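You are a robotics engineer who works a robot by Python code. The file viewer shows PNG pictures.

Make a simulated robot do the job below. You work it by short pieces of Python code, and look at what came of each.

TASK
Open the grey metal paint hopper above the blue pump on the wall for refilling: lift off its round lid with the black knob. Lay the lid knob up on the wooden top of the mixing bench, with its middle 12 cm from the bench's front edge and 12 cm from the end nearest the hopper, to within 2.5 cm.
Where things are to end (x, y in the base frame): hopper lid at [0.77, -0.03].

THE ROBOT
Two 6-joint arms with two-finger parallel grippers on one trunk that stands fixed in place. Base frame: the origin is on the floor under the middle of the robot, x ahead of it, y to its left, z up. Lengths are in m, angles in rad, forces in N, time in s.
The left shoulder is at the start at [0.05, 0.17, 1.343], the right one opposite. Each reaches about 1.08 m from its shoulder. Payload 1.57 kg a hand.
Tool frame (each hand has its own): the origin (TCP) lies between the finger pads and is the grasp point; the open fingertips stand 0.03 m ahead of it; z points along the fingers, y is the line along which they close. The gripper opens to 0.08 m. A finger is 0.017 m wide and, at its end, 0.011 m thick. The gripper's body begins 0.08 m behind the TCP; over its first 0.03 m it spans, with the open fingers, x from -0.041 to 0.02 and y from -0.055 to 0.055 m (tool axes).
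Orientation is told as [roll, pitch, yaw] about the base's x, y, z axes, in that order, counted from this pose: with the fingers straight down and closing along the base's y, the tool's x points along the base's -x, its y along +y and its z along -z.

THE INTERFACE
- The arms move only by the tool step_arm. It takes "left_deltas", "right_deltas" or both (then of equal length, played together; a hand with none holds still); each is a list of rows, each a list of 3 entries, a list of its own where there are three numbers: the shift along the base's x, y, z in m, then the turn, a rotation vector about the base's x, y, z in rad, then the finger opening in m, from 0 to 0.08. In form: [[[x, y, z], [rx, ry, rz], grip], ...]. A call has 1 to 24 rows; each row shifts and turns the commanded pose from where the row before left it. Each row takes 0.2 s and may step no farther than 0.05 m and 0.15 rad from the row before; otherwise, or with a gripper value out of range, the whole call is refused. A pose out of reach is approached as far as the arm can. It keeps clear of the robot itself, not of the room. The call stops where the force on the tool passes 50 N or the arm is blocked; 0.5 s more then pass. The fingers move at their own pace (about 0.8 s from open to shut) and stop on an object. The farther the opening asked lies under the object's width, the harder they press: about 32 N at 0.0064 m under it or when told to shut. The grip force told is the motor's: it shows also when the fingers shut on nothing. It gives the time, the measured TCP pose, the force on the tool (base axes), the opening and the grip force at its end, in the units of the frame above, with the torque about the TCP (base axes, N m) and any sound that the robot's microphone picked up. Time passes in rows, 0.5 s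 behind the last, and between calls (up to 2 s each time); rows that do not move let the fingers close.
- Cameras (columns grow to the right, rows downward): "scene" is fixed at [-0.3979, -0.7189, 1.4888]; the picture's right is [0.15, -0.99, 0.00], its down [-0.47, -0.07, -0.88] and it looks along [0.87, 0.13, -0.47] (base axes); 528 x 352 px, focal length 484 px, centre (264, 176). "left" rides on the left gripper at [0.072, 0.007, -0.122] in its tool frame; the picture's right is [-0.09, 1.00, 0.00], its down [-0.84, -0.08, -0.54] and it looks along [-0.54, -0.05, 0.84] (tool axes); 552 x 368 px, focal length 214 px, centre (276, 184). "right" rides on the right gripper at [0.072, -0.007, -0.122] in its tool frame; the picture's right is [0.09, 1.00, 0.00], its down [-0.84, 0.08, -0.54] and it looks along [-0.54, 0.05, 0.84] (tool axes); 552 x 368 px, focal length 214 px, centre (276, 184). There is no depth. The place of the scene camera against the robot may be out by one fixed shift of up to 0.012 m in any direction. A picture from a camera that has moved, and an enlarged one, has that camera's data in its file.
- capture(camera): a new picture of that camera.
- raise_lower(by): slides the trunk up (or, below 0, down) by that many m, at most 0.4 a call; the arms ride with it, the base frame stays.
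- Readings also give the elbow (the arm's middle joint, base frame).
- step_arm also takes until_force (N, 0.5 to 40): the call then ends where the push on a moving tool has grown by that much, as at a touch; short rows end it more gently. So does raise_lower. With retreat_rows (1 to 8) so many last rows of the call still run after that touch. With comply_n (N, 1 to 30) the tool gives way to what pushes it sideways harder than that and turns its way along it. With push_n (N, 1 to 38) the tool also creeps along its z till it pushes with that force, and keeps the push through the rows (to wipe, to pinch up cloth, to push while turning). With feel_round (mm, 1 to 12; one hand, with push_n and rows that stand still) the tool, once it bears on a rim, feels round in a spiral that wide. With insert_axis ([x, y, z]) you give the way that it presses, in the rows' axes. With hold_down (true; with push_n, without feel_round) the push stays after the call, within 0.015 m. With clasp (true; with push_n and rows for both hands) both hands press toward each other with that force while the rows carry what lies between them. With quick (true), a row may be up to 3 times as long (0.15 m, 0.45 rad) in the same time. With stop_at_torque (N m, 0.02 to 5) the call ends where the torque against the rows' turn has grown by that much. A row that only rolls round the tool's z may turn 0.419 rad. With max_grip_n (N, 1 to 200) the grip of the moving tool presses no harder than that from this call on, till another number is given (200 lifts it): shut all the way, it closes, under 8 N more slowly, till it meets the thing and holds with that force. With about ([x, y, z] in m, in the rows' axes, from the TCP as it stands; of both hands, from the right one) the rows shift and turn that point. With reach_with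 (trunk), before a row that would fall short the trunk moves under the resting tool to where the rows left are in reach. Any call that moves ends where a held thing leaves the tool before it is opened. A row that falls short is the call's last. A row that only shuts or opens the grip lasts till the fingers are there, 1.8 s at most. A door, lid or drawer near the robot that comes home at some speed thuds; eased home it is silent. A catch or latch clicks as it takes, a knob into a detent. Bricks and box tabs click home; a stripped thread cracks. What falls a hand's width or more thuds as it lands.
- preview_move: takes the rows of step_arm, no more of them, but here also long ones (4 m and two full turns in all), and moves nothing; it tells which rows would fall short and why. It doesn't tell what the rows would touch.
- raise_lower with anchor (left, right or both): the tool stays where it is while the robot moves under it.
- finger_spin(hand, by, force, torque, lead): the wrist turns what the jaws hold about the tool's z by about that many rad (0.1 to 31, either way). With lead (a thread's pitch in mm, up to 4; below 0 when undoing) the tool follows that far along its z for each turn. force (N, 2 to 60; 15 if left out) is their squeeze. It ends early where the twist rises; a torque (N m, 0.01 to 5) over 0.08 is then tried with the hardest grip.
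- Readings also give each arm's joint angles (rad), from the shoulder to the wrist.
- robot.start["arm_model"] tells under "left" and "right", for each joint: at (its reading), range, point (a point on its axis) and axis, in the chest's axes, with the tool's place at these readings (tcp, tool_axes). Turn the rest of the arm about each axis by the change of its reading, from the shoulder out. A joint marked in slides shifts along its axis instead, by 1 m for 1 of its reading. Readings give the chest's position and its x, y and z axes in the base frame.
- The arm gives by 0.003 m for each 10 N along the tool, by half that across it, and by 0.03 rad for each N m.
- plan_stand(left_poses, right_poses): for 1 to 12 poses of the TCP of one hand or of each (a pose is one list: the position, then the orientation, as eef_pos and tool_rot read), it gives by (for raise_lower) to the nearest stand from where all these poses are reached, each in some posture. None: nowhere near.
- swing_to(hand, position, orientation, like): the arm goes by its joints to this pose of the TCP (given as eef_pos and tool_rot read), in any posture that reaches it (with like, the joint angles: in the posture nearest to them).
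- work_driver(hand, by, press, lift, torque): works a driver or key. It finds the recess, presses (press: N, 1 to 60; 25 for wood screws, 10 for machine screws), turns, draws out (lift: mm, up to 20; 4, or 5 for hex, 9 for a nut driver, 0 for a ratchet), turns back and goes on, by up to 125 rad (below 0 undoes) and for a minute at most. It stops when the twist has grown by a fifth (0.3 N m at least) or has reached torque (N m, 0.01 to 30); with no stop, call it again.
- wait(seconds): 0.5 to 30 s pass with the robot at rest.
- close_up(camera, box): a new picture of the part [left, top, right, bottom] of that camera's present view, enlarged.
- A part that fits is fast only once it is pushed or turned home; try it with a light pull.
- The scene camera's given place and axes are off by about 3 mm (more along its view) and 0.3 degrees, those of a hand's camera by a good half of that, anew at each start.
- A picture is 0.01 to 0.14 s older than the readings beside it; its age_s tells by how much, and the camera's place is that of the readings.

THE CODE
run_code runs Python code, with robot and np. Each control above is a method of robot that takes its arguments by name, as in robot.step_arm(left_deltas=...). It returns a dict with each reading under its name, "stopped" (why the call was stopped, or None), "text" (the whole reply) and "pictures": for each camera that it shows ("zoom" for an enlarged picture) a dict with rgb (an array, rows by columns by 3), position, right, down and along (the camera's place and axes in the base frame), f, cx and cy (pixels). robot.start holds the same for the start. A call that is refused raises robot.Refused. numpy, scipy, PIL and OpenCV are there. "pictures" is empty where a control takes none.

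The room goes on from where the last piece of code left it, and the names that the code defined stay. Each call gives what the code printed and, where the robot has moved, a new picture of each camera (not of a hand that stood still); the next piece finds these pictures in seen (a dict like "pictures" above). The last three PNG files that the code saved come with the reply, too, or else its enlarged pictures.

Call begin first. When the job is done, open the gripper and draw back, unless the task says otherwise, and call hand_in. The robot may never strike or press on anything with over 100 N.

Request:
begin()

```text
The code runs in /workdir/runs/start0.
t: 0.0
left_eef_pos: [0.7937, 0.1695, 1.1203]
left_tool_rot: [0.0, 0.0, -0.001]
left_wrist_force: [-0.6, -0.5, -0.1]
left_moment: [-0.01, 0.0, 0.01]
left_gripper_width: 0.0802
left_grasp_force: 0.0
left_joint angles: [0.0, 0.0, 0.162, 0.18, 0.0, -1.571, 0.0]
left_elbow: [0.6967, 0.1714, 1.3443]
right_eef_pos: [0.3588, -0.4964, 1.121]
right_tool_rot: [0.001, 0.002, 0.0]
right_wrist_force: [0.4, 0.1, -0.6]
right_moment: [-0.01, 0.0, -0.01]
right_gripper_width: 0.08
right_grasp_force: 0.1
right_joint angles: [0.815, 0.0, 0.024, 0.024, 0.0, -1.571, -0.815]
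right_elbow: [0.2902, -0.4234, 1.3431]
trunk travel left (down, up): [-0.848, 0.122]
chest position: [0.0008, -0.0019, 1.3406]
chest axes: [[1.0, 0.0, -0.0012], [0.0, 1.0, 0.0005], [0.0012, -0.0005, 1.0]]
at 0 s; pictures: scene, right, left
```

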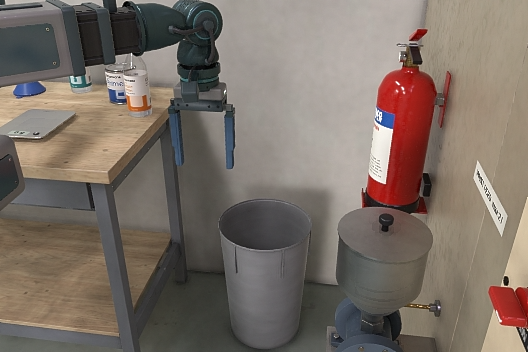

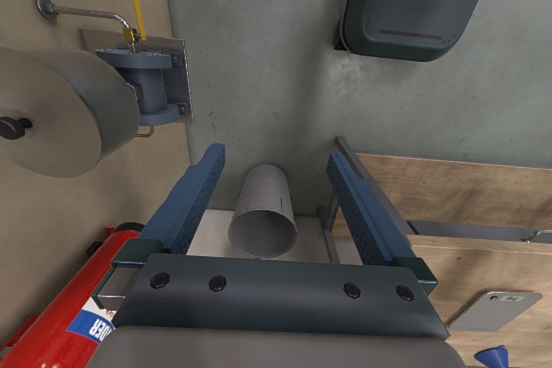

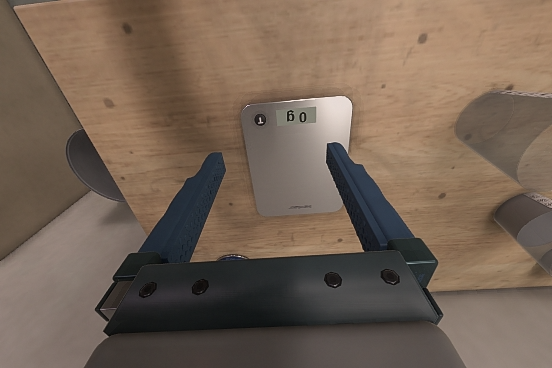

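```python
import json
for k,v in robot.start.items():
    if k not in('pictures','text'): print(k, v)
for c,p in robot.start['pictures'].items():
    print(c,{k:(v if k!='rgb' else v.shape) for k,v in p.items()})
from PIL import Image
for c,p in robot.start['pictures'].items():
    im=Image.fromarray(p['rgb']); im.resize((im.width*2,im.height*2),Image.LANCZOS).save(f's_{c}.png')
```

```text
stopped None
t 0.0
left_eef_pos [0.7937, 0.1695, 1.1203]
left_tool_rot [0.0, 0.0, -0.001]
left_wrist_force [-0.6, -0.5, -0.1]
left_moment [-0.01, 0.0, 0.01]
left_gripper_width 0.0802
left_grasp_force 0.0
left_joint angles [0.0, 0.0, 0.162, 0.18, 0.0, -1.571, 0.0]
left_elbow [0.6967, 0.1714, 1.3443]
right_eef_pos [0.3588, -0.4964, 1.121]
right_tool_rot [0.001, 0.002, 0.0]
right_wrist_force [0.4, 0.1, -0.6]
right_moment [-0.01, 0.0, -0.01]
right_gripper_width 0.08
right_grasp_force 0.1
right_joint angles [0.815, 0.0, 0.024, 0.024, 0.0, -1.571, -0.815]
right_elbow [0.2902, -0.4234, 1.3431]
trunk travel left (down, up) [-0.848, 0.122]
chest position [0.0008, -0.0019, 1.3406]
chest axes [[1.0, 0.0, -0.0012], [0.0, 1.0, 0.0005], [0.0012, -0.0005, 1.0]]
arm_model {'left': {'at': [0.0, 0.0, 0.16214, 0.18029, 0.0, -1.5708, 0.0], 'range': [[-1.8675, 1.8675], [0.0, 0.0], [0.0, 0.24435], [0.0, 0.24435], [-2.86234, 2.86234], [-2.00713, 2.00713], [-3.00197, 3.00197]], 'point': [[0.0486, 0.1706, -0.1093], [0.0484, 0.1707, 0.0007], [0.4907, 0.1707, 0.0012], [0.691, 0.1707, 0.0015], [0.691, 0.1707, 0.0015], [0.791, 0.1707, 0.0016], [0.7911, 0.1706, -0.0634]], 'axis': [[-0.0012, 0.0005, 1.0], [0.0, 0.0, 0.0], [1.0, 0.0, 0.0012], [1.0, 0.0, 0.0012], [-1.0, 0.0, -0.0012], [0.0, -1.0, 0.0004], [-0.0011, 0.0004, 1.0]], 'slides': [False, False, True, True, False, False, False], 'tcp': [0.7913, 0.1706, -0.2184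], 'tool_axes': [[-1.0, 0.0, -0.0011], [0.0, 1.0, -0.0004], [0.0011, -0.0004, -1.0]]}, 'right': {'at': [0.81594, 0.00017, 0.02409, 0.02374, -0.00035, -1.57097, -0.81594], 'range': [[-1.8675, 1.8675], [0.0, 0.0], [0.0, 0.24435], [0.0, 0.24435], [-2.86234, 2.86234], [-2.00713, 2.00713], [-3.00197, 3.00197]], 'point': [[0.0486, -0.1694, -0.1091], [0.0484, -0.1693, 0.0009], [0.2569, -0.3909, 0.0012], [0.2869, -0.4228, 0.0013], [0.2869, -0.4228, 0.0013], [0.3554, -0.4956, 0.0014], [0.3554, -0.4956, -0.0636]], 'axis': [[0.0012, -0.0005, -1.0], [0.0, 0.0, 0.0], [0.6852, -0.7283, 0.0012], [0.6852, -0.7283, 0.0012], [0.6852, -0.7283, 0.0012], [-0.7283, -0.6852, -0.0002], [0.0009, -0.0006, -1.0]], 'slides': [False, False, True, True, False, False, False], 'tcp': [0.3556, -0.4957, -0.2186], 'tool_axes': [[-1.0, -0.0001, -0.0009], [-0.0001, 1.0, -0.0006], [0.0009, -0.0006, -1.0]]}}
scene {'position': array([-0.3979, -0.7189,  1.4888]), 'right': array([ 0.1527, -0.9883,  0.    ]), 'down': array([-0.4677, -0.0723, -0.8809]), 'along': array([ 0.8706,  0.1345, -0.4733]), 'f': 483.6, 'cx': 264.0, 'cy': 176.0, 'age_s': 0.083, 'rgb': (352, 528, 3)}
right {'position': array([ 0.2861, -0.5025,  1.2428]), 'right': array([-9.180e-02,  9.957e-01,  4.000e-04]), 'down': array([0.8374, 0.077 , 0.5411]), 'along': array([ 0.5388,  0.05  , -0.8409]), 'f': 214.0, 'cx': 276.0, 'cy': 184.0, 'age_s': 0.023, 'rgb': (368, 552, 3)}
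left {'position': array([0.7234, 0.1771, 1.2428]), 'right': array([9.280e-02, 9.956e-01, 5.000e-04]), 'down': array([ 0.8379, -0.0784,  0.5401]), 'along': array([ 0.5379, -0.0498, -0.8416]), 'f': 214.0, 'cx': 276.0, 'cy': 184.0, 'age_s': 0.03, 'rgb': (368, 552, 3)}
at 0 s; pictures: s_scene.png, s_right.png, s_left.png
```

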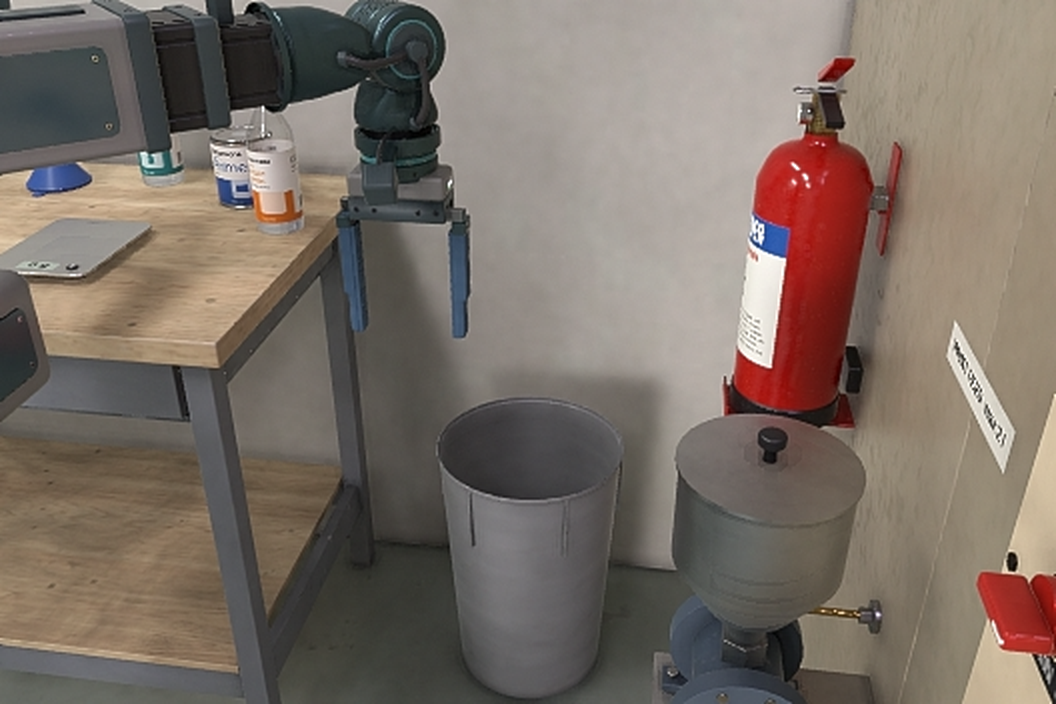

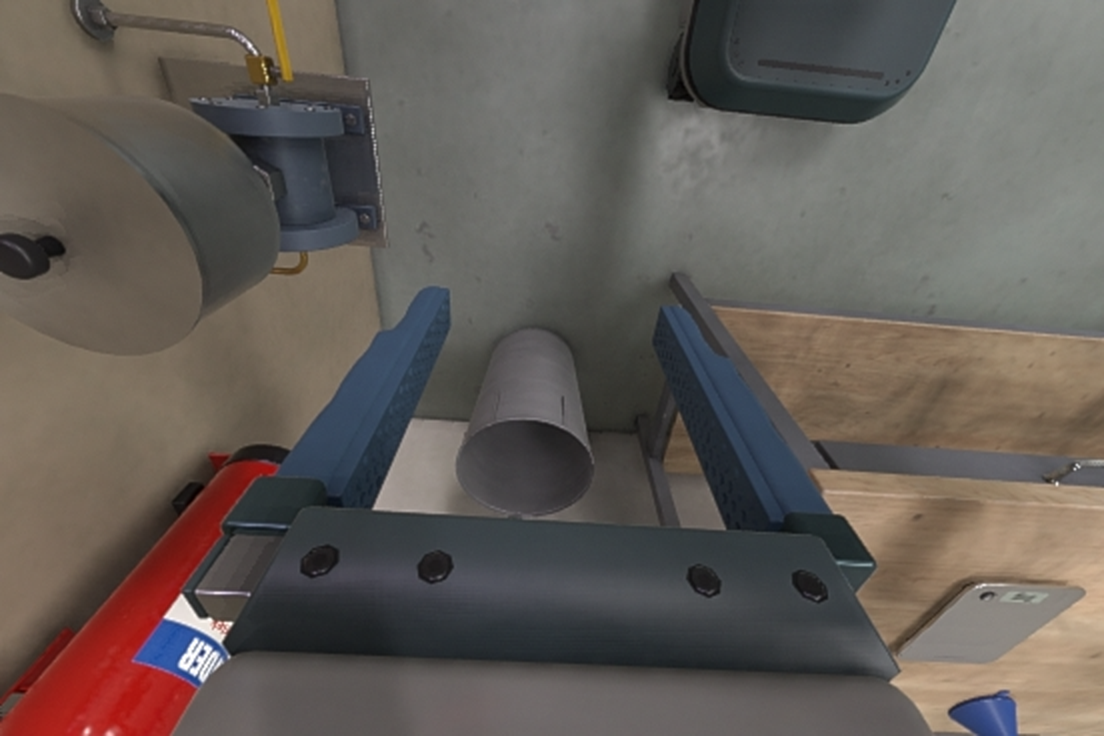

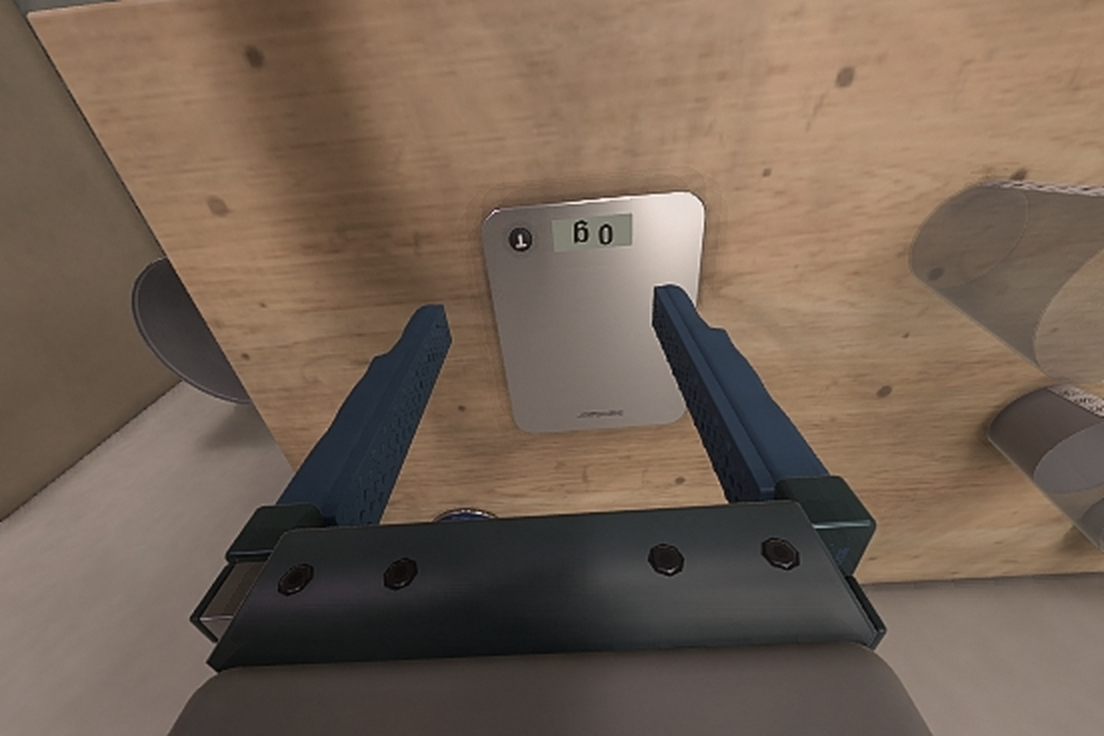

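```python
P0=robot.start['pictures']
def ray(p,u,v):
    d=np.array(p['along'])+np.array(p['right'])*(u-p['cx'])/p['f']+np.array(p['down'])*(v-p['cy'])/p['f']
    return np.array(p['position'],float),d/np.linalg.norm(d)
def tri(*rs):
    A=np.zeros((3,3));b=np.zeros(3)
    for o,d in rs:
        M=np.eye(3)-np.outer(d,d);A+=M;b+=M@o
    x=np.linalg.solve(A,b)
    return x,[float(np.linalg.norm(np.cross(x-o,d))) for o,d in rs]
def onz(p,u,v,z):
    o,d=ray(p,u,v);return o+d*(z-o[2])/d[2]
def proj(p,x):
    q=np.array(x)-p['position'];z=q@p['along']
    return np.array([p['cx']+p['f']*(q@p['right'])/z,p['cy']+p['f']*(q@p['down'])/z])
np.set_printoptions(precision=4,suppress=True)
print('knob',tri(ray(P0['scene'],386,218),ray(P0['right'],8,128)))
print('corner',tri(ray(P0['scene'],108.5,171),ray(P0['left'],14,6),ray(P0['right'],411,245)))
r=robot.close_up(camera='scene',box=[320,185,452,273])
r=robot.close_up(camera='right',box=[0,40,210,180])
r=robot.close_up(camera='scene',box=[0,40,240,200])
```

```text
knob (array([ 0.4034, -0.83  ,  0.98  ]), [0.0014768101547148343, 0.0014768101547149458])
corner (array([ 0.6507, -0.1456,  0.8971]), [0.0030231155835929026, 0.0005562250190265769, 0.0030435692335541707])
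at 0 s; pictures: 002_zoom.png, 003_zoom.png, 004_zoom.png
```

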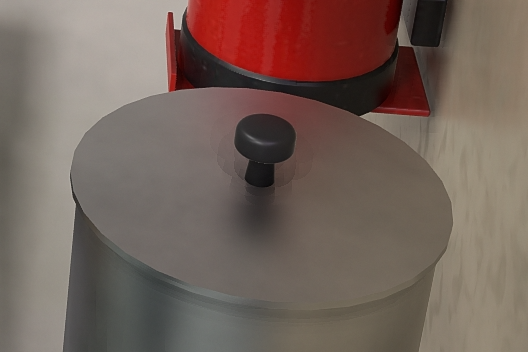

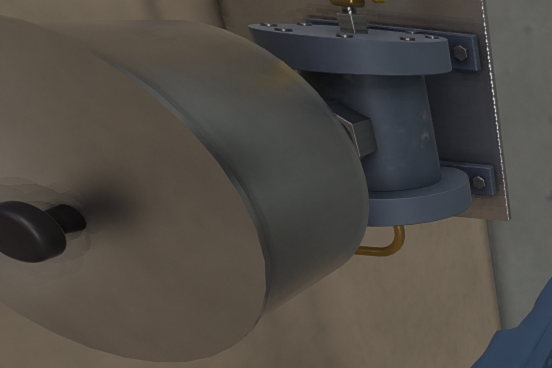

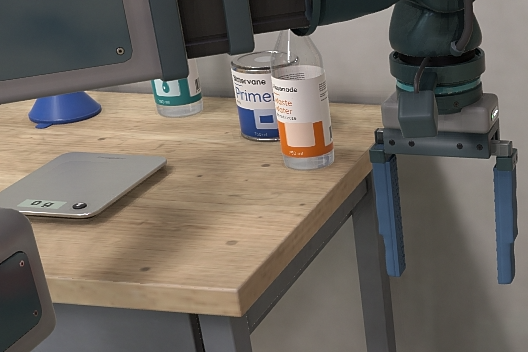

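```python
print('wall/floor',onz(P0['right'],168,2,0),onz(P0['right'],188,150,0))
print('scale',[onz(P0['left'],u,v,0.912) for u,v in[(241,104),(352,95),(258,217),(343,211)]])
print('scale scene',[onz(P0['scene'],u,v,0.912) for u,v in[(42,136),(76,111)]])
print('bottle',onz(P0['scene'],140,113,0.9),'can',onz(P0['scene'],120,101,0.9))
print('cup',onz(P0['left'],485,118,0.9),'can2',onz(P0['left'],515,210,0.9))
print('bench edge',[onz(P0['left'],u,v,0.9) for u,v in[(14,6),(60,92),(146,233),(60,0)]])
print('lid rim',[onz(P0['scene'],320+u/4,185+v/4,0.95) for u,v in[(70,175),(453,222),(240,87),(290,308)]])
print('ext',tri(ray(P0['scene'],427,185),ray(P0['right'],93,248)))
print(robot.preview_move(left_deltas=[[[-0.29,0.08,0],[0,0,0],0.08]])['text'])
print(robot.preview_move(right_deltas=[[[0.045,-0.334,0],[0,0,0],0.08],[[0,0,-0.14],[0,0,0],0.08]])['text'])
print(robot.plan_stand(right_poses=[[0.403,-0.83,0.97,0,0,0]]))
print(robot.plan_stand(right_poses=[[0.77,-0.03,0.93,0,0,0]]))
```

```text
wall/floor [ 0.1648 -0.9972  0.    ] [ 0.8807 -1.0008  0.    ]
scale [array([0.7898, 0.119 , 0.912 ]), array([0.7924, 0.2815, 0.912 ]), array([1.011 , 0.1136, 0.912 ]), array([1.0112, 0.2849, 0.912 ])]
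scale scene [array([0.8109, 0.137 , 0.912 ]), array([1.0227, 0.1399, 0.912 ])]
bottle [ 1.0676 -0.0664  0.9   ] can [1.172  0.0506 0.9   ]
cup [0.8493 0.4992 0.9   ] can2 [1.052  0.6424 0.9   ]
bench edge [array([ 0.651 , -0.1424,  0.9   ]), array([ 0.7502, -0.1487,  0.9   ]), array([ 1.0448, -0.1439,  0.9   ]), array([ 0.6509, -0.0819,  0.9   ])]
lid rim [array([ 0.3996, -0.7412,  0.95  ]), array([ 0.3879, -0.9205,  0.95  ]), array([ 0.4953, -0.828 ,  0.95  ]), array([ 0.3103, -0.8395,  0.95  ])]
ext (array([ 0.8245, -0.9853,  0.8276]), [0.005416695479123433, 0.005416695479123047])
every row is in reach
right hand would fall short: row 2 (row 2: the arm can't take that pose from this posture; short by 0.14 m and 0.0 rad; no clear posture reaches the last pose from here; with reach_with the robot looks for a place from which the rows are in reach)
{'stopped': None, 'text': 'by: None', 'by': None, 'pictures': {}}
{'stopped': None, 'text': 'by: None', 'by': None, 'pictures': {}}
at 0 s; pictures: scene
```

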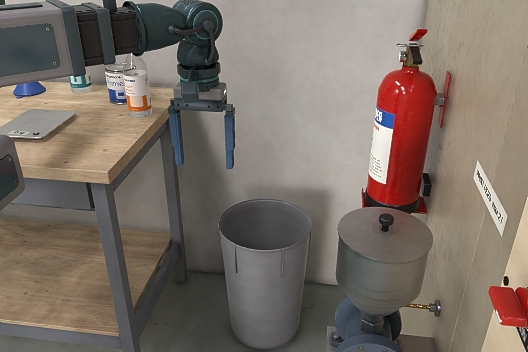

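```python
def rows(d,rot=(0,0,0),g=0.08,step=0.03,rstep=0.1):
    d=np.array(d,float);rot=np.array(rot,float)
    n=max(1,int(np.ceil(max(np.linalg.norm(d)/step,np.linalg.norm(rot)/rstep))))
    return [[(d/n).tolist(),(rot/n).tolist(),g] for _ in range(n)]
r=robot.step_arm(left_deltas=rows([-0.30,0.10,0]))
print(r['text'])
r=robot.step_arm(right_deltas=rows([0.04,-0.25,0]))
print(r['text'])
PA=r['pictures']
```

```text
t: 3.4
left_eef_pos: [0.4913, 0.2697, 1.1221]
left_tool_rot: [0.0, 0.0, -0.001]
left_wrist_force: [0.0, -0.4, 0.4]
left_moment: [-0.01, -0.01, -0.03]
left_gripper_width: 0.0802
left_grasp_force: 0.1
left_joint angles: [0.223, 0.0, 0.017, 0.033, 0.0, -1.573, -0.223]
left_elbow: [0.3926, 0.2487, 1.3428]
right_eef_pos: [0.3583, -0.4965, 1.1212]
right_tool_rot: [0.001, 0.002, 0.0]
right_wrist_force: [0.1, 0.4, 0.4]
right_moment: [-0.03, -0.02, 0.0]
right_gripper_width: 0.08
right_grasp_force: 0.1
right_joint angles: [0.815, 0.0, 0.024, 0.024, 0.0, -1.573, -0.817]
right_elbow: [0.2862, -0.422, 1.3414]
left joints allow a turn about the tool's z of: [2.793, -3.142]
trunk travel left (down, up): [-0.848, 0.122]
chest position: [0.0001, -0.0, 1.3422]
chest axes: [[1.0, 0.0, -0.0007], [0.0, 1.0, 0.0003], [0.0007, -0.0003, 1.0]]
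t: 5.5
left_eef_pos: [0.4907, 0.2698, 1.1223]
left_tool_rot: [0.001, 0.0, -0.001]
left_wrist_force: [0.3, 0.4, -0.2]
left_moment: [-0.02, 0.01, -0.02]
left_gripper_width: 0.0802
left_grasp_force: 0.1
left_joint angles: [0.223, 0.0, 0.017, 0.033, 0.0, -1.573, -0.223]
left_elbow: [0.3926, 0.2487, 1.3428]
right_eef_pos: [0.3994, -0.7472, 1.1199]
right_tool_rot: [0.003, 0.004, 0.0]
right_wrist_force: [0.3, 0.1, -1.0]
right_moment: [0.02, 0.01, 0.01]
right_gripper_width: 0.08
right_grasp_force: 0.0
right_joint angles: [1.028, 0.0, 0.138, 0.136, 0.0, -1.574, -1.028]
right_elbow: [0.3477, -0.6622, 1.345]
right joints allow a turn about the tool's z of: [0.0, 0.0]
trunk travel left (down, up): [-0.848, 0.122]
chest position: [0.0007, -0.0007, 1.3416]
chest axes: [[1.0, 0.0, -0.0009], [0.0, 1.0, 0.001], [0.0009, -0.001, 1.0]]
at 6 s; pictures: scene, right, left
```

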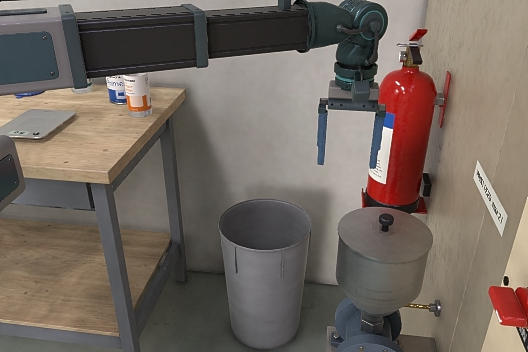

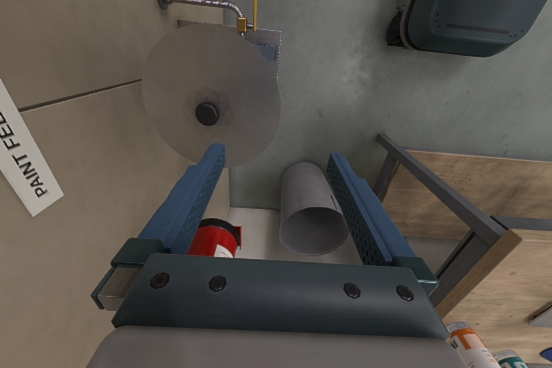

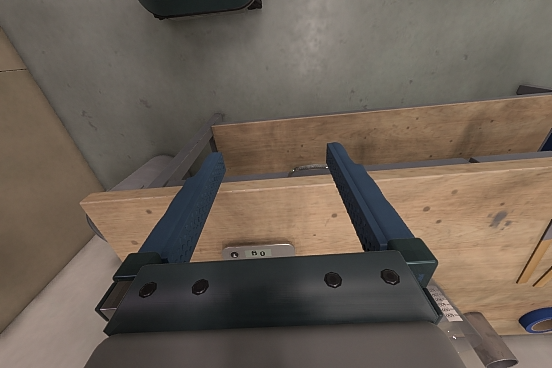

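```python
PB=dict(seen)
z1=robot.close_up(camera='right',box=[165,85,249,141])['pictures']['zoom']
z2=robot.close_up(camera='scene',box=[344,194,428,250])['pictures']['zoom']
z3=robot.close_up(camera='right',box=[90,10,330,170])['pictures']['zoom']
for z in (z1,z2,z3): print({k:(v if k!='rgb' else v.shape) for k,v in z.items()})
```

```text
{'position': array([ 0.3259, -0.7537,  1.2426]), 'right': array([-0.0927,  0.9956,  0.005 ]), 'down': array([0.8382, 0.0754, 0.5402]), 'along': array([ 0.5375,  0.0542, -0.8416]), 'f': 1406.4, 'cx': 729.4, 'cy': 650.6, 'age_s': 0.041, 'rgb': (368, 552, 3)}
{'position': array([-0.3979, -0.7189,  1.4888]), 'right': array([ 0.1527, -0.9883,  0.    ]), 'down': array([-0.4677, -0.0723, -0.8809]), 'along': array([ 0.8706,  0.1345, -0.4733]), 'f': 3039.5, 'cx': -502.9, 'cy': -113.1, 'age_s': 0.068, 'rgb': (352, 528, 3)}
{'position': array([ 0.3259, -0.7537,  1.2426]), 'right': array([-0.0927,  0.9956,  0.005 ]), 'down': array([0.8382, 0.0754, 0.5402]), 'along': array([ 0.5375,  0.0542, -0.8416]), 'f': 492.2, 'cx': 427.8, 'cy': 400.2, 'age_s': 0.041, 'rgb': (368, 552, 3)}
at 6 s; pictures: 013_zoom.png, 014_zoom.png, 015_zoom.png
```

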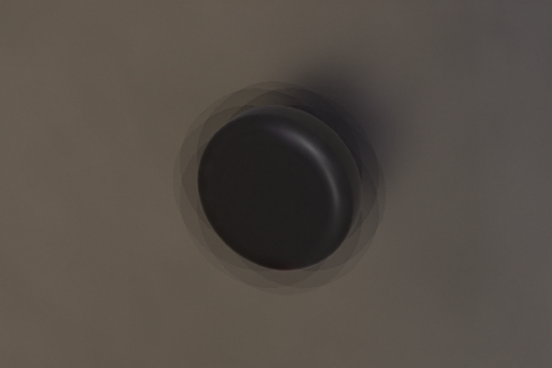

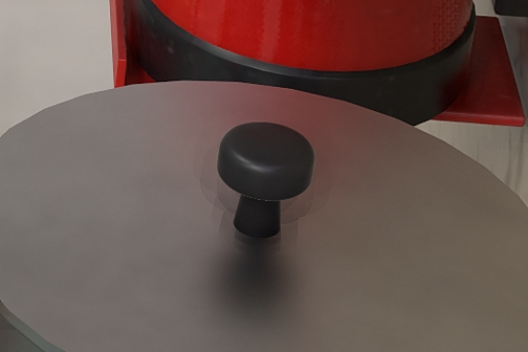

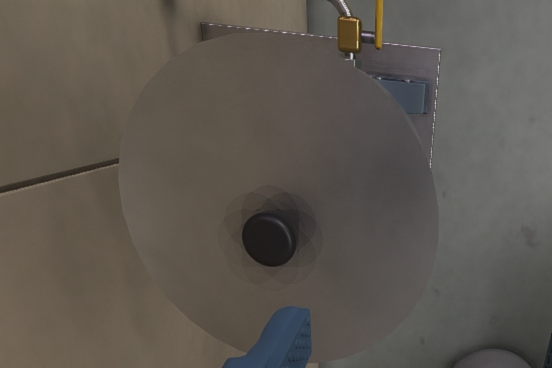

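```python
c,e=tri(ray(z1,279,187),ray(z2,266,161),ray(P0['right'],10,128.5));print('head centre',c,e)
c2,e=tri(ray(z1,279,187),ray(P0['right'],10,128.5));print('head centre (hand cams)',c2,e)
print('dia',96/3039.5*((c-z2['position'])@z2['along']))
def atxy(p,u,v,x):
    o,d=ray(p,u,v);t=(np.array(x[:2])-o[:2])@d[:2]/(d[:2]@d[:2]);return o+t*d
print('top',atxy(z2,267,146,c),'under',atxy(z2,264,177,c),'foot',atxy(z2,257,226,c))
for zz in (0.945,0.95,0.955):
    pts=np.array([onz(z3,u,v,zz) for u,v in[(119,165),(140,85),(200,42),(270,33),(340,57),(438,225),(425,290),(380,343),(200,330),(140,255)]])
    A=np.c_[2*pts[:,:2],np.ones(len(pts))];s=np.linalg.lstsq(A,(pts[:,:2]**2).sum(1),rcond=None)[0]
    print(zz,s[:2],np.sqrt(s[2]+s[0]**2+s[1]**2))
print('bench corner',tri(ray(PB['left'],80,203),ray(P0['left'],14,6),ray(PB['right'],522,238),ray(P0['right'],411,245)))
```

```text
head centre [ 0.4031 -0.8302  0.9771] [0.001825305657254107, 0.0017963080081882313, 0.001181606645341594]
head centre (hand cams) [ 0.4026 -0.8287  0.9775] [0.0011731772003878086, 0.0011731772003877525]
dia 0.029202152726226283
top [ 0.4029 -0.8313  0.9837] under [ 0.4029 -0.8317  0.9725] foot [ 0.4029 -0.8317  0.9545]
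0.945 [ 0.4035 -0.8301] 0.09145887988106059
0.95 [ 0.4022 -0.8288] 0.08992227235618148
0.955 [ 0.4009 -0.8276] 0.08838566483129574
bench corner (array([ 0.6492, -0.1474,  0.895 ]), [0.0017105300437778006, 0.0007497133625425397, 0.0033550830357743674, 0.0013656739293014086])
at 6 s; pictures: none, as the robot has not moved
```

```python
def brief(r):
    for k in ('t','stopped','right_eef_pos','right_tool_rot','right_wrist_force','right_moment','right_gripper_width','right_grasp_force','left_eef_pos','left_wrist_force','chest position'):
        print(k,r.get(k))
    extra=[l for l in r['text'].split('\n') if not any(l.startswith(s) for s in('t:','left_','right_','chest','trunk','left joints','right joints'))]
    print(extra)
p=np.array(r['right_eef_pos'])
r=robot.step_arm(right_deltas=rows([0.4026-p[0],-0.829-p[1],0],step=0.02))
brief(r)
r=robot.raise_lower(by=-0.08)
brief(r)
```

```text
t 7.5
stopped None
right_eef_pos [0.3987, -0.8301, 1.1208]
right_tool_rot [0.001, 0.002, 0.0]
right_wrist_force [0.2, 0.3, 0.2]
right_moment [-0.01, 0.0, 0.01]
right_gripper_width 0.08
right_grasp_force 0.1
left_eef_pos [0.4907, 0.2699, 1.1223]
left_wrist_force [-0.3, -0.1, 0.5]
chest position [0.0007, -0.0005, 1.3416]
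[]
t 9.0
stopped None
right_eef_pos [0.4, -0.8289, 1.0417]
right_tool_rot [0.001, 0.002, 0.0]
right_wrist_force [0.7, -0.2, 0.8]
right_moment [-0.01, -0.02, -0.01]
right_gripper_width 0.08
right_grasp_force 0.1
left_eef_pos [0.4916, 0.2698, 1.0419]
left_wrist_force [0.3, -0.4, -0.7]
chest position [0.0011, -0.001, 1.2616]
[]
at 9 s; pictures: scene, right, left
```

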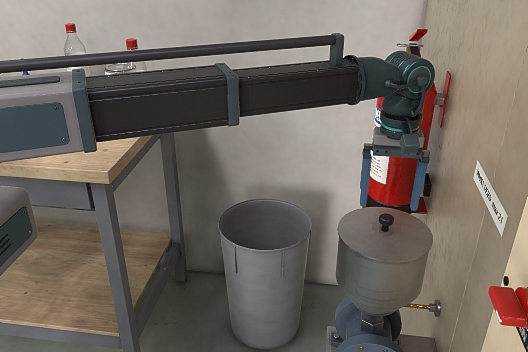

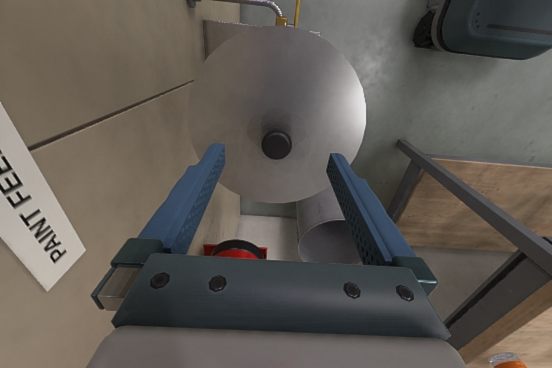

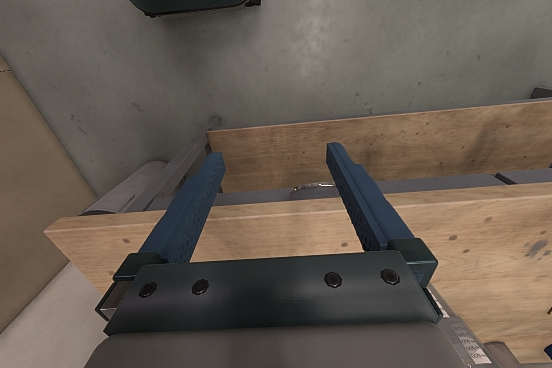

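```python
PC=dict(seen)
z4=robot.close_up(camera='right',box=[207,99,345,191])['pictures']['zoom']
import cv2
g=cv2.cvtColor(z4['rgb'],cv2.COLOR_RGB2GRAY)
print(proj(z4,[0.4026,-0.829,0.9775]))
z5=robot.close_up(camera='scene',box=[320,150,452,238])['pictures']['zoom']
print(proj(z5,[0.4026,-0.829,0.9775]), proj(z5,[0.40,-0.829+0.045,1.0117]),proj(z5,[0.40,-0.829-0.045,1.0117]))
```

```text
[273.2771 176.7347]
[259.5958 279.7547] [170.9786 213.9078] [367.5349 229.3772]
at 9 s; pictures: 019_zoom.png, 020_zoom.png
```

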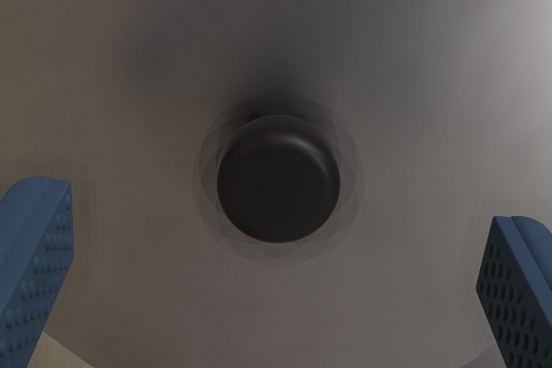

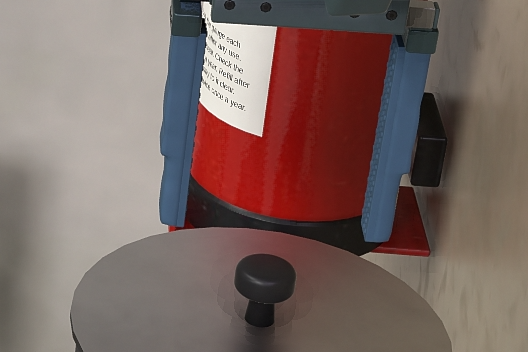

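```python
print(onz(z4,279,179,0.9775))
r=robot.step_arm(right_deltas=[[[0.003,0.001,0],[0,0,0],0.06],[[0,0,0],[0,0,0],0.06]])
brief(r)
r=robot.raise_lower(by=0.990-r['right_eef_pos'][2],until_force=5)
brief(r)
z=robot.close_up(camera='scene',box=[330,180,440,253])
z=robot.close_up(camera='right',box=[186,110,366,230])
```

```text
[ 0.403  -0.8276  0.9775]
t 10.2
stopped None
right_eef_pos [0.4022, -0.8275, 1.04]
right_tool_rot [0.001, 0.004, 0.0]
right_wrist_force [-0.4, 0.3, -0.7]
right_moment [0.0, -0.01, 0.0]
right_gripper_width 0.0599
right_grasp_force 0.0
left_eef_pos [0.4916, 0.2697, 1.0418]
left_wrist_force [0.3, -0.3, 0.0]
chest position [0.0012, -0.0011, 1.2616]
[]
t 13.8
stopped None
right_eef_pos [0.4023, -0.8287, 0.9906]
right_tool_rot [0.001, 0.004, 0.0]
right_wrist_force [0.4, -0.2, 0.1]
right_moment [0.02, 0.0, -0.03]
right_gripper_width 0.0599
right_grasp_force 0.0
left_eef_pos [0.4914, 0.2697, 0.9918]
left_wrist_force [0.2, 0.8, -0.6]
chest position [0.0007, -0.0015, 1.2122]
[]
at 14 s; pictures: scene, right, left, 023_zoom.png, 024_zoom.png
```

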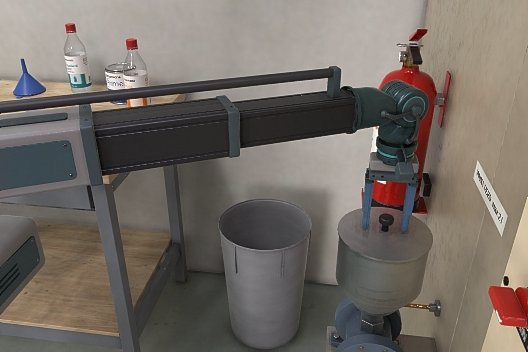

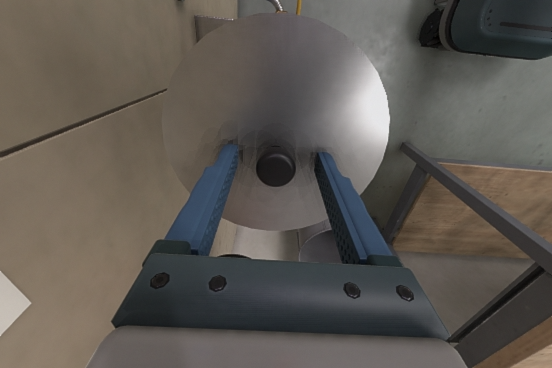

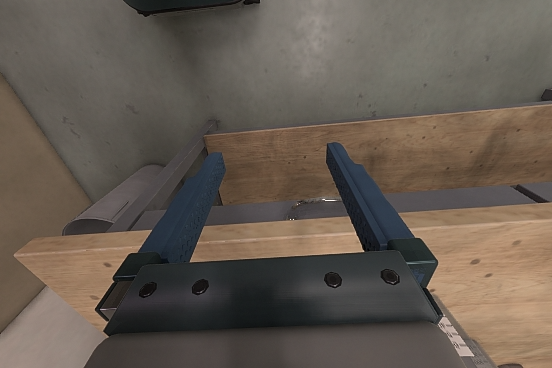

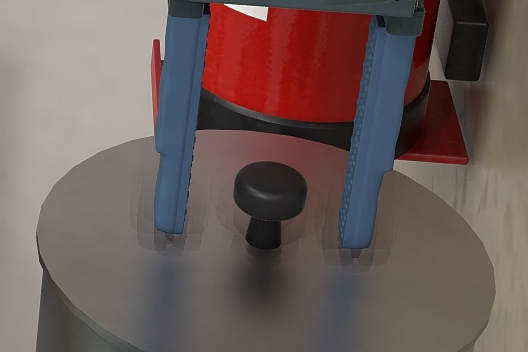

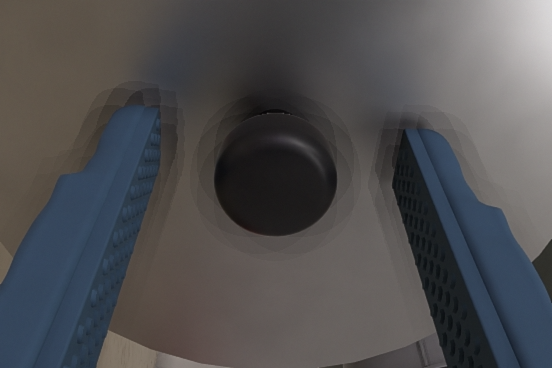

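```python
r=robot.step_arm(right_deltas=[[[0,0,0],[0,0,0],0.04],[[0,0,0],[0,0,0],0.0],[[0,0,0],[0,0,0],0.0],[[0,0,0],[0,0,0],0.0]])
brief(r)
r=robot.raise_lower(by=0.015,until_force=15)
brief(r)
r=robot.wait(seconds=0.6);brief(r)
z=robot.close_up(camera='scene',box=[320,170,452,258])
```

```text
t 15.5
stopped None
right_eef_pos [0.4024, -0.8295, 0.9899]
right_tool_rot [0.001, 0.006, 0.0]
right_wrist_force [-0.8, -2.5, 1.0]
right_moment [-0.08, -0.07, 0.02]
right_gripper_width 0.027
right_grasp_force 32.0
left_eef_pos [0.4914, 0.2695, 0.992]
left_wrist_force [-0.1, 0.8, -0.6]
chest position [0.0006, -0.0017, 1.2123]
[]
t 17.1
stopped None
right_eef_pos [0.4031, -0.8291, 1.005]
right_tool_rot [0.003, 0.006, 0.0]
right_wrist_force [-0.3, -1.0, -1.6]
right_moment [-0.01, -0.01, 0.0]
right_gripper_width 0.027
right_grasp_force 31.7
left_eef_pos [0.4907, 0.2686, 1.0061]
left_wrist_force [0.3, 0.1, 0.1]
chest position [0.0012, -0.0025, 1.2258]
[]
t 17.7
stopped None
right_eef_pos [0.4032, -0.8291, 1.005]
right_tool_rot [0.003, 0.006, 0.0]
right_wrist_force [0.9, -0.1, -1.8]
right_moment [0.01, 0.0, 0.01]
right_gripper_width 0.027
right_grasp_force 32.0
left_eef_pos [0.4907, 0.2686, 1.0061]
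left_wrist_force [-0.3, 1.0, 0.6]
chest position [0.0012, -0.0025, 1.2258]
[]
at 18 s; pictures: scene, right, left, 029_zoom.png
```

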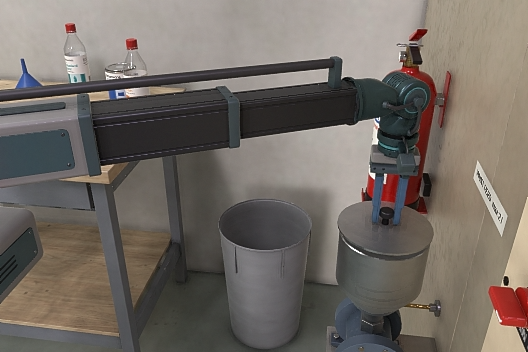

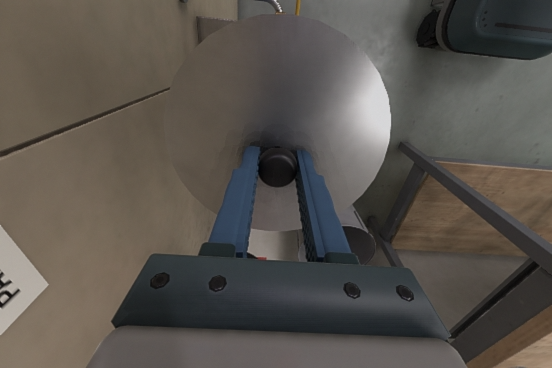

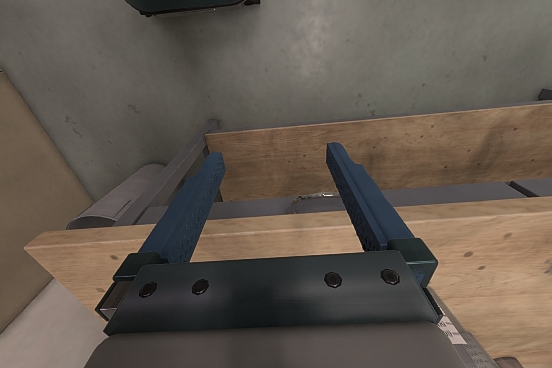

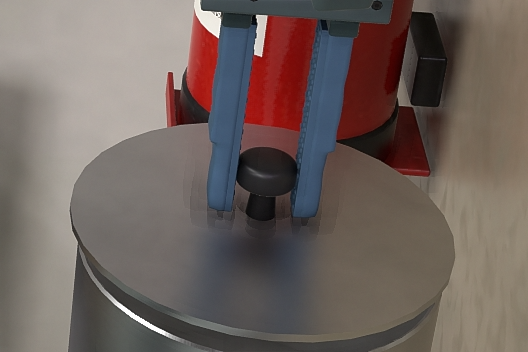

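```python
r=robot.raise_lower(by=0.03,until_force=10)
brief(r)
r=robot.raise_lower(by=0.05)
brief(r)
z=robot.close_up(camera='scene',box=[305,140,470,270])
```

```text
t 20.3
stopped None
right_eef_pos [0.4019, -0.8289, 1.0369]
right_tool_rot [0.003, 0.006, 0.0]
right_wrist_force [0.7, -0.3, -1.0]
right_moment [-0.01, -0.02, 0.0]
right_gripper_width 0.027
right_grasp_force 32.1
left_eef_pos [0.4916, 0.2688, 1.0363]
left_wrist_force [-0.6, 0.2, -0.4]
chest position [0.0013, -0.0011, 1.2567]
[]
t 21.5
stopped None
right_eef_pos [0.4024, -0.829, 1.0853]
right_tool_rot [0.003, 0.006, 0.0]
right_wrist_force [0.0, 0.0, -1.5]
right_moment [0.02, 0.03, -0.01]
right_gripper_width 0.027
right_grasp_force 31.9
left_eef_pos [0.4915, 0.2679, 1.0874]
left_wrist_force [-1.2, -0.7, 0.6]
chest position [0.0011, -0.0008, 1.3073]
[]
at 22 s; pictures: scene, right, left, 033_zoom.png
```

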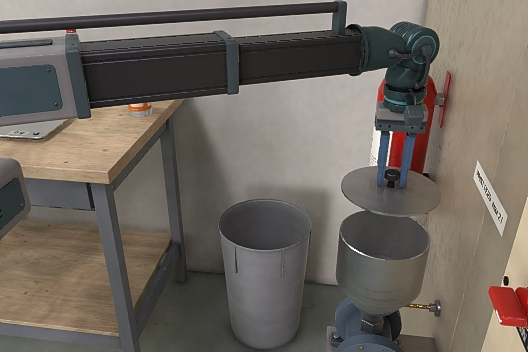

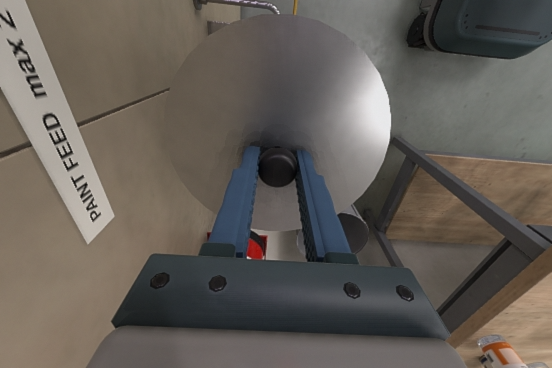

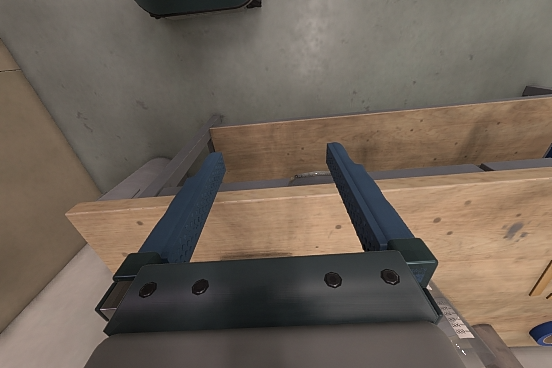

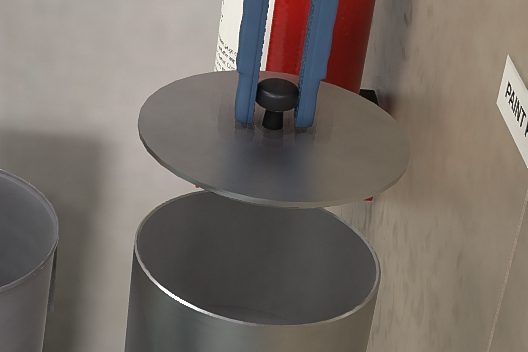

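```python
p=np.array(r['right_eef_pos'])
d=np.array([0.77-p[0],-0.03-p[1],0])
print(robot.preview_move(right_deltas=[[d.tolist(),[0,0,0],0.0]])['text'])
def smooth(d,n,g):
    s=(1-np.cos(np.linspace(0,np.pi,n+1)))/2
    return [[(np.array(d)*(s[i+1]-s[i])).tolist(),[0,0,0],g] for i in range(n)]
r=robot.step_arm(right_deltas=smooth(d/2,22,0.0))
brief(r)
if r['stopped'] is None and r['right_gripper_width']>0.02:
    r=robot.step_arm(right_deltas=smooth(d/2,22,0.0))
    brief(r)
```

```text
right hand would fall short: row 1 (row 1: the arm can't take that pose from this posture; short by 0.122 m and 0.0 rad; another posture of the arm reaches the last pose; with reach_with the robot looks for a place from which the rows are in reach)
t 26.2
stopped None
right_eef_pos [0.5858, -0.4277, 1.0849]
right_tool_rot [0.005, -0.002, 0.0]
right_wrist_force [-0.5, 0.1, -1.3]
right_moment [0.03, 0.0, 0.0]
right_gripper_width 0.027
right_grasp_force 32.0
left_eef_pos [0.491, 0.2698, 1.0878]
left_wrist_force [0.1, -0.2, 0.1]
chest position [0.0015, -0.0003, 1.3071]
[]
t 31.7
stopped None
right_eef_pos [0.7698, -0.0315, 1.0864]
right_tool_rot [0.005, -0.002, 0.0]
right_wrist_force [-0.1, 0.9, -2.2]
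right_moment [0.0, -0.03, -0.01]
right_gripper_width 0.027
right_grasp_force 32.2
left_eef_pos [0.4916, 0.2699, 1.0855]
left_wrist_force [0.3, 0.9, 0.6]
chest position [0.0017, -0.0001, 1.3064]
[]
at 32 s; pictures: scene, right
```

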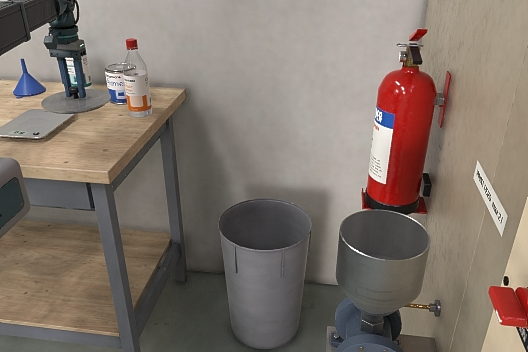

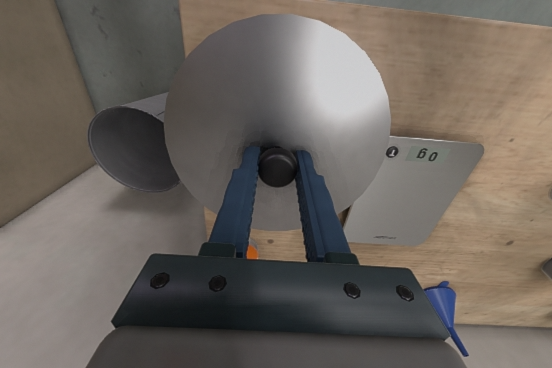

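```python
PD=dict(seen)
print([onz(PD['right'],u,v,0.9) for u,v in[(180,2),(185,52),(204,215),(350,2),(550,24)]])
r=robot.raise_lower(by=-0.11)
brief(r)
z=robot.close_up(camera='scene',box=[0,80,180,200])
```

```text
[array([ 0.6657, -0.1447,  0.9   ]), array([ 0.713 , -0.1457,  0.9   ]), array([ 0.976 , -0.1463,  0.9   ]), array([0.6485, 0.042 , 0.9   ]), array([0.6463, 0.2778, 0.9   ])]
t 33.5
stopped None
right_eef_pos [0.7693, -0.0295, 0.9767]
right_tool_rot [0.005, -0.002, 0.0]
right_wrist_force [-0.5, -0.7, -2.1]
right_moment [-0.03, 0.01, 0.01]
right_gripper_width 0.027
right_grasp_force 32.1
left_eef_pos [0.4905, 0.2697, 0.9764]
left_wrist_force [0.0, 0.2, -0.7]
chest position [0.002, -0.0003, 1.1973]
[]
at 33 s; pictures: scene, right, left, 040_zoom.png
```

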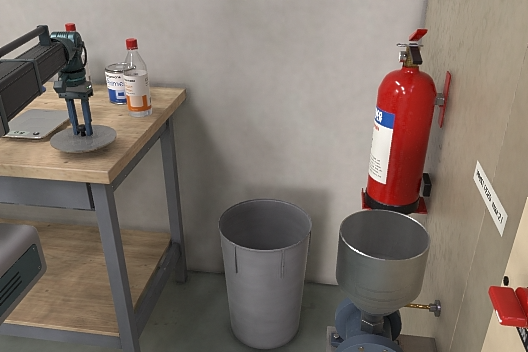

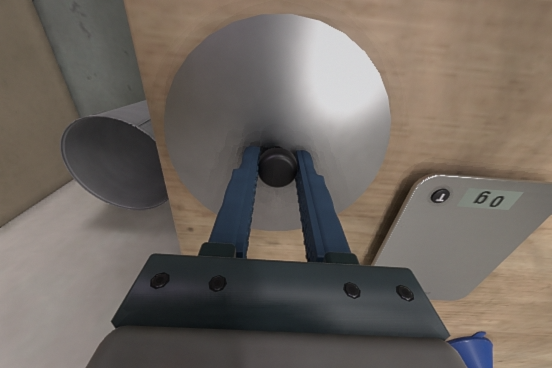

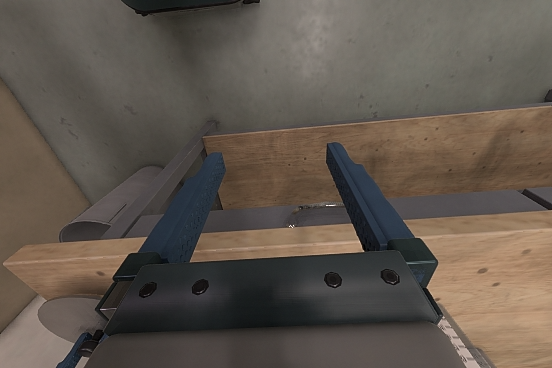

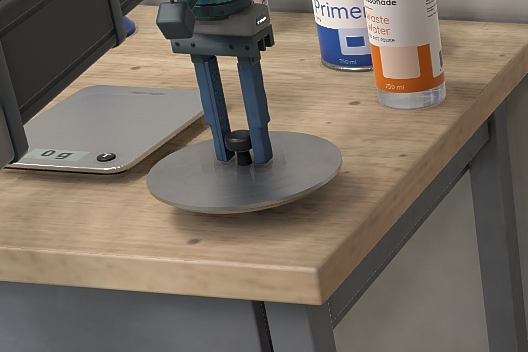

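```python
r=robot.raise_lower(by=-0.02,until_force=3)
brief(r)
if r['stopped'] is None:
    r=robot.raise_lower(by=-0.03,until_force=3)
    brief(r)
r=robot.wait(seconds=0.6);brief(r)
z=robot.close_up(camera='scene',box=[25,110,145,190])
```

```text
t 35.2
stopped None
right_eef_pos [0.7703, -0.0288, 0.9564]
right_tool_rot [0.005, -0.002, 0.0]
right_wrist_force [0.6, -0.4, -1.7]
right_moment [0.03, -0.02, -0.02]
right_gripper_width 0.027
right_grasp_force 31.5
left_eef_pos [0.4915, 0.2698, 0.9557]
left_wrist_force [-0.6, 0.4, 0.3]
chest position [0.0019, 0.0002, 1.1772]
[]
t 36.7
stopped the force on the tool changed by as much as was asked; the commanded pose is now the measured one
right_eef_pos [0.7702, -0.0288, 0.9491]
right_tool_rot [0.005, -0.002, 0.0]
right_wrist_force [-0.1, 1.0, -2.0]
right_moment [-0.01, 0.0, -0.01]
right_gripper_width 0.027
right_grasp_force 32.7
left_eef_pos [0.4901, 0.27, 0.949]
left_wrist_force [0.1, -0.9, 0.4]
chest position [0.002, 0.0002, 1.1687]
['stopped: the force on the tool changed by as much as was asked; the commanded pose is now the measured one']
t 37.3
stopped None
right_eef_pos [0.7702, -0.0288, 0.9492]
right_tool_rot [0.005, -0.002, 0.0]
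right_wrist_force [-0.1, -0.2, -1.5]
right_moment [0.0, 0.02, 0.02]
right_gripper_width 0.027
right_grasp_force 32.2
left_eef_pos [0.4898, 0.2699, 0.9491]
left_wrist_force [-0.5, -0.4, 0.2]
chest position [0.002, 0.0002, 1.1689]
[]
at 37 s; pictures: scene, right, left, 045_zoom.png
```

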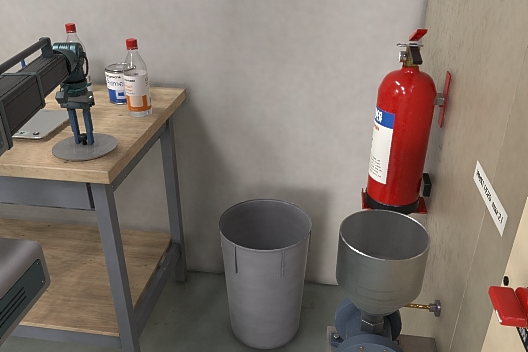

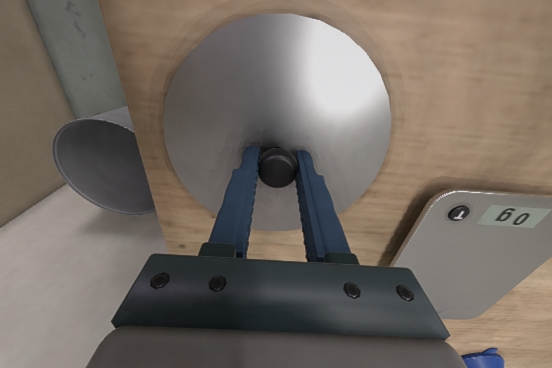

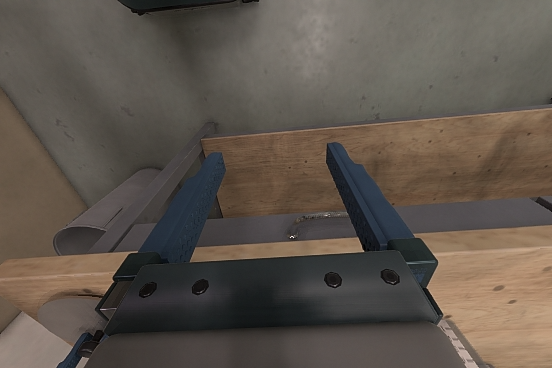

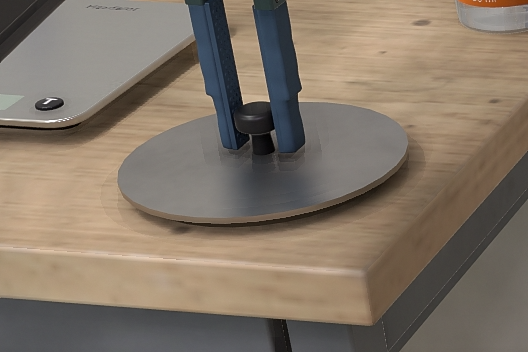

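```python
r=robot.raise_lower(by=-0.003,until_force=6)
brief(r)
r=robot.wait(seconds=1.0);brief(r)
```

```text
t 38.2
stopped the force on the tool changed by as much as was asked; the commanded pose is now the measured one
right_eef_pos [0.7704, -0.0287, 0.949]
right_tool_rot [0.005, -0.002, 0.0]
right_wrist_force [-0.9, 0.8, -1.5]
right_moment [0.01, 0.0, 0.01]
right_gripper_width 0.027
right_grasp_force 32.5
left_eef_pos [0.4907, 0.2709, 0.9498]
left_wrist_force [-0.1, -0.3, 0.0]
chest position [0.0021, 0.0002, 1.1687]
['stopped: the force on the tool changed by as much as was asked; the commanded pose is now the measured one']
t 39.2
stopped None
right_eef_pos [0.7702, -0.0287, 0.9491]
right_tool_rot [0.005, -0.002, 0.0]
right_wrist_force [0.8, 0.1, -2.1]
right_moment [-0.02, -0.03, 0.0]
right_gripper_width 0.027
right_grasp_force 32.6
left_eef_pos [0.4903, 0.2709, 0.9499]
left_wrist_force [-0.5, 0.4, -1.5]
chest position [0.0021, 0.0002, 1.1688]
[]
at 39 s; pictures: scene
```

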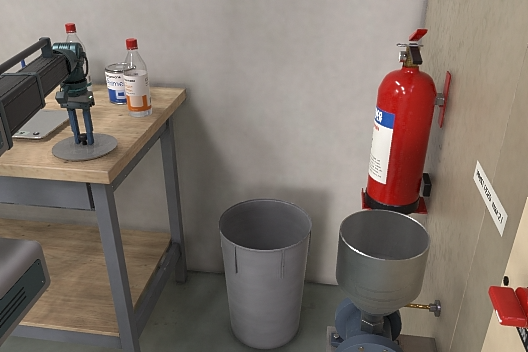

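```python
r=robot.raise_lower(by=-0.001)
r=robot.wait(seconds=0.6);brief(r)
r=robot.step_arm(right_deltas=[[[0,0,0],[0,0,0],0.036],[[0,0,0],[0,0,0],0.05],[[0,0,0],[0,0,0],0.07]])
brief(r)
z=robot.close_up(camera='scene',box=[25,110,145,190])
```

```text
t 40.4
stopped None
right_eef_pos [0.7701, -0.0287, 0.9489]
right_tool_rot [0.005, -0.002, 0.0]
right_wrist_force [1.6, -0.2, 13.9]
right_moment [0.02, 0.04, 0.04]
right_gripper_width 0.027
right_grasp_force 32.2
left_eef_pos [0.4907, 0.2694, 0.9483]
left_wrist_force [0.3, 0.6, -0.2]
chest position [0.0005, 0.0005, 1.1683]
[]
t 42.8
stopped None
right_eef_pos [0.7693, -0.0288, 0.9485]
right_tool_rot [0.001, 0.002, -0.001]
right_wrist_force [-0.9, 0.8, -0.7]
right_moment [-0.03, -0.02, -0.02]
right_gripper_width 0.0698
right_grasp_force 0.0
left_eef_pos [0.4911, 0.2697, 0.9475]
left_wrist_force [0.4, 0.2, 0.6]
chest position [0.0007, 0.0014, 1.1674]
[]
at 43 s; pictures: scene, right, 053_zoom.png
```

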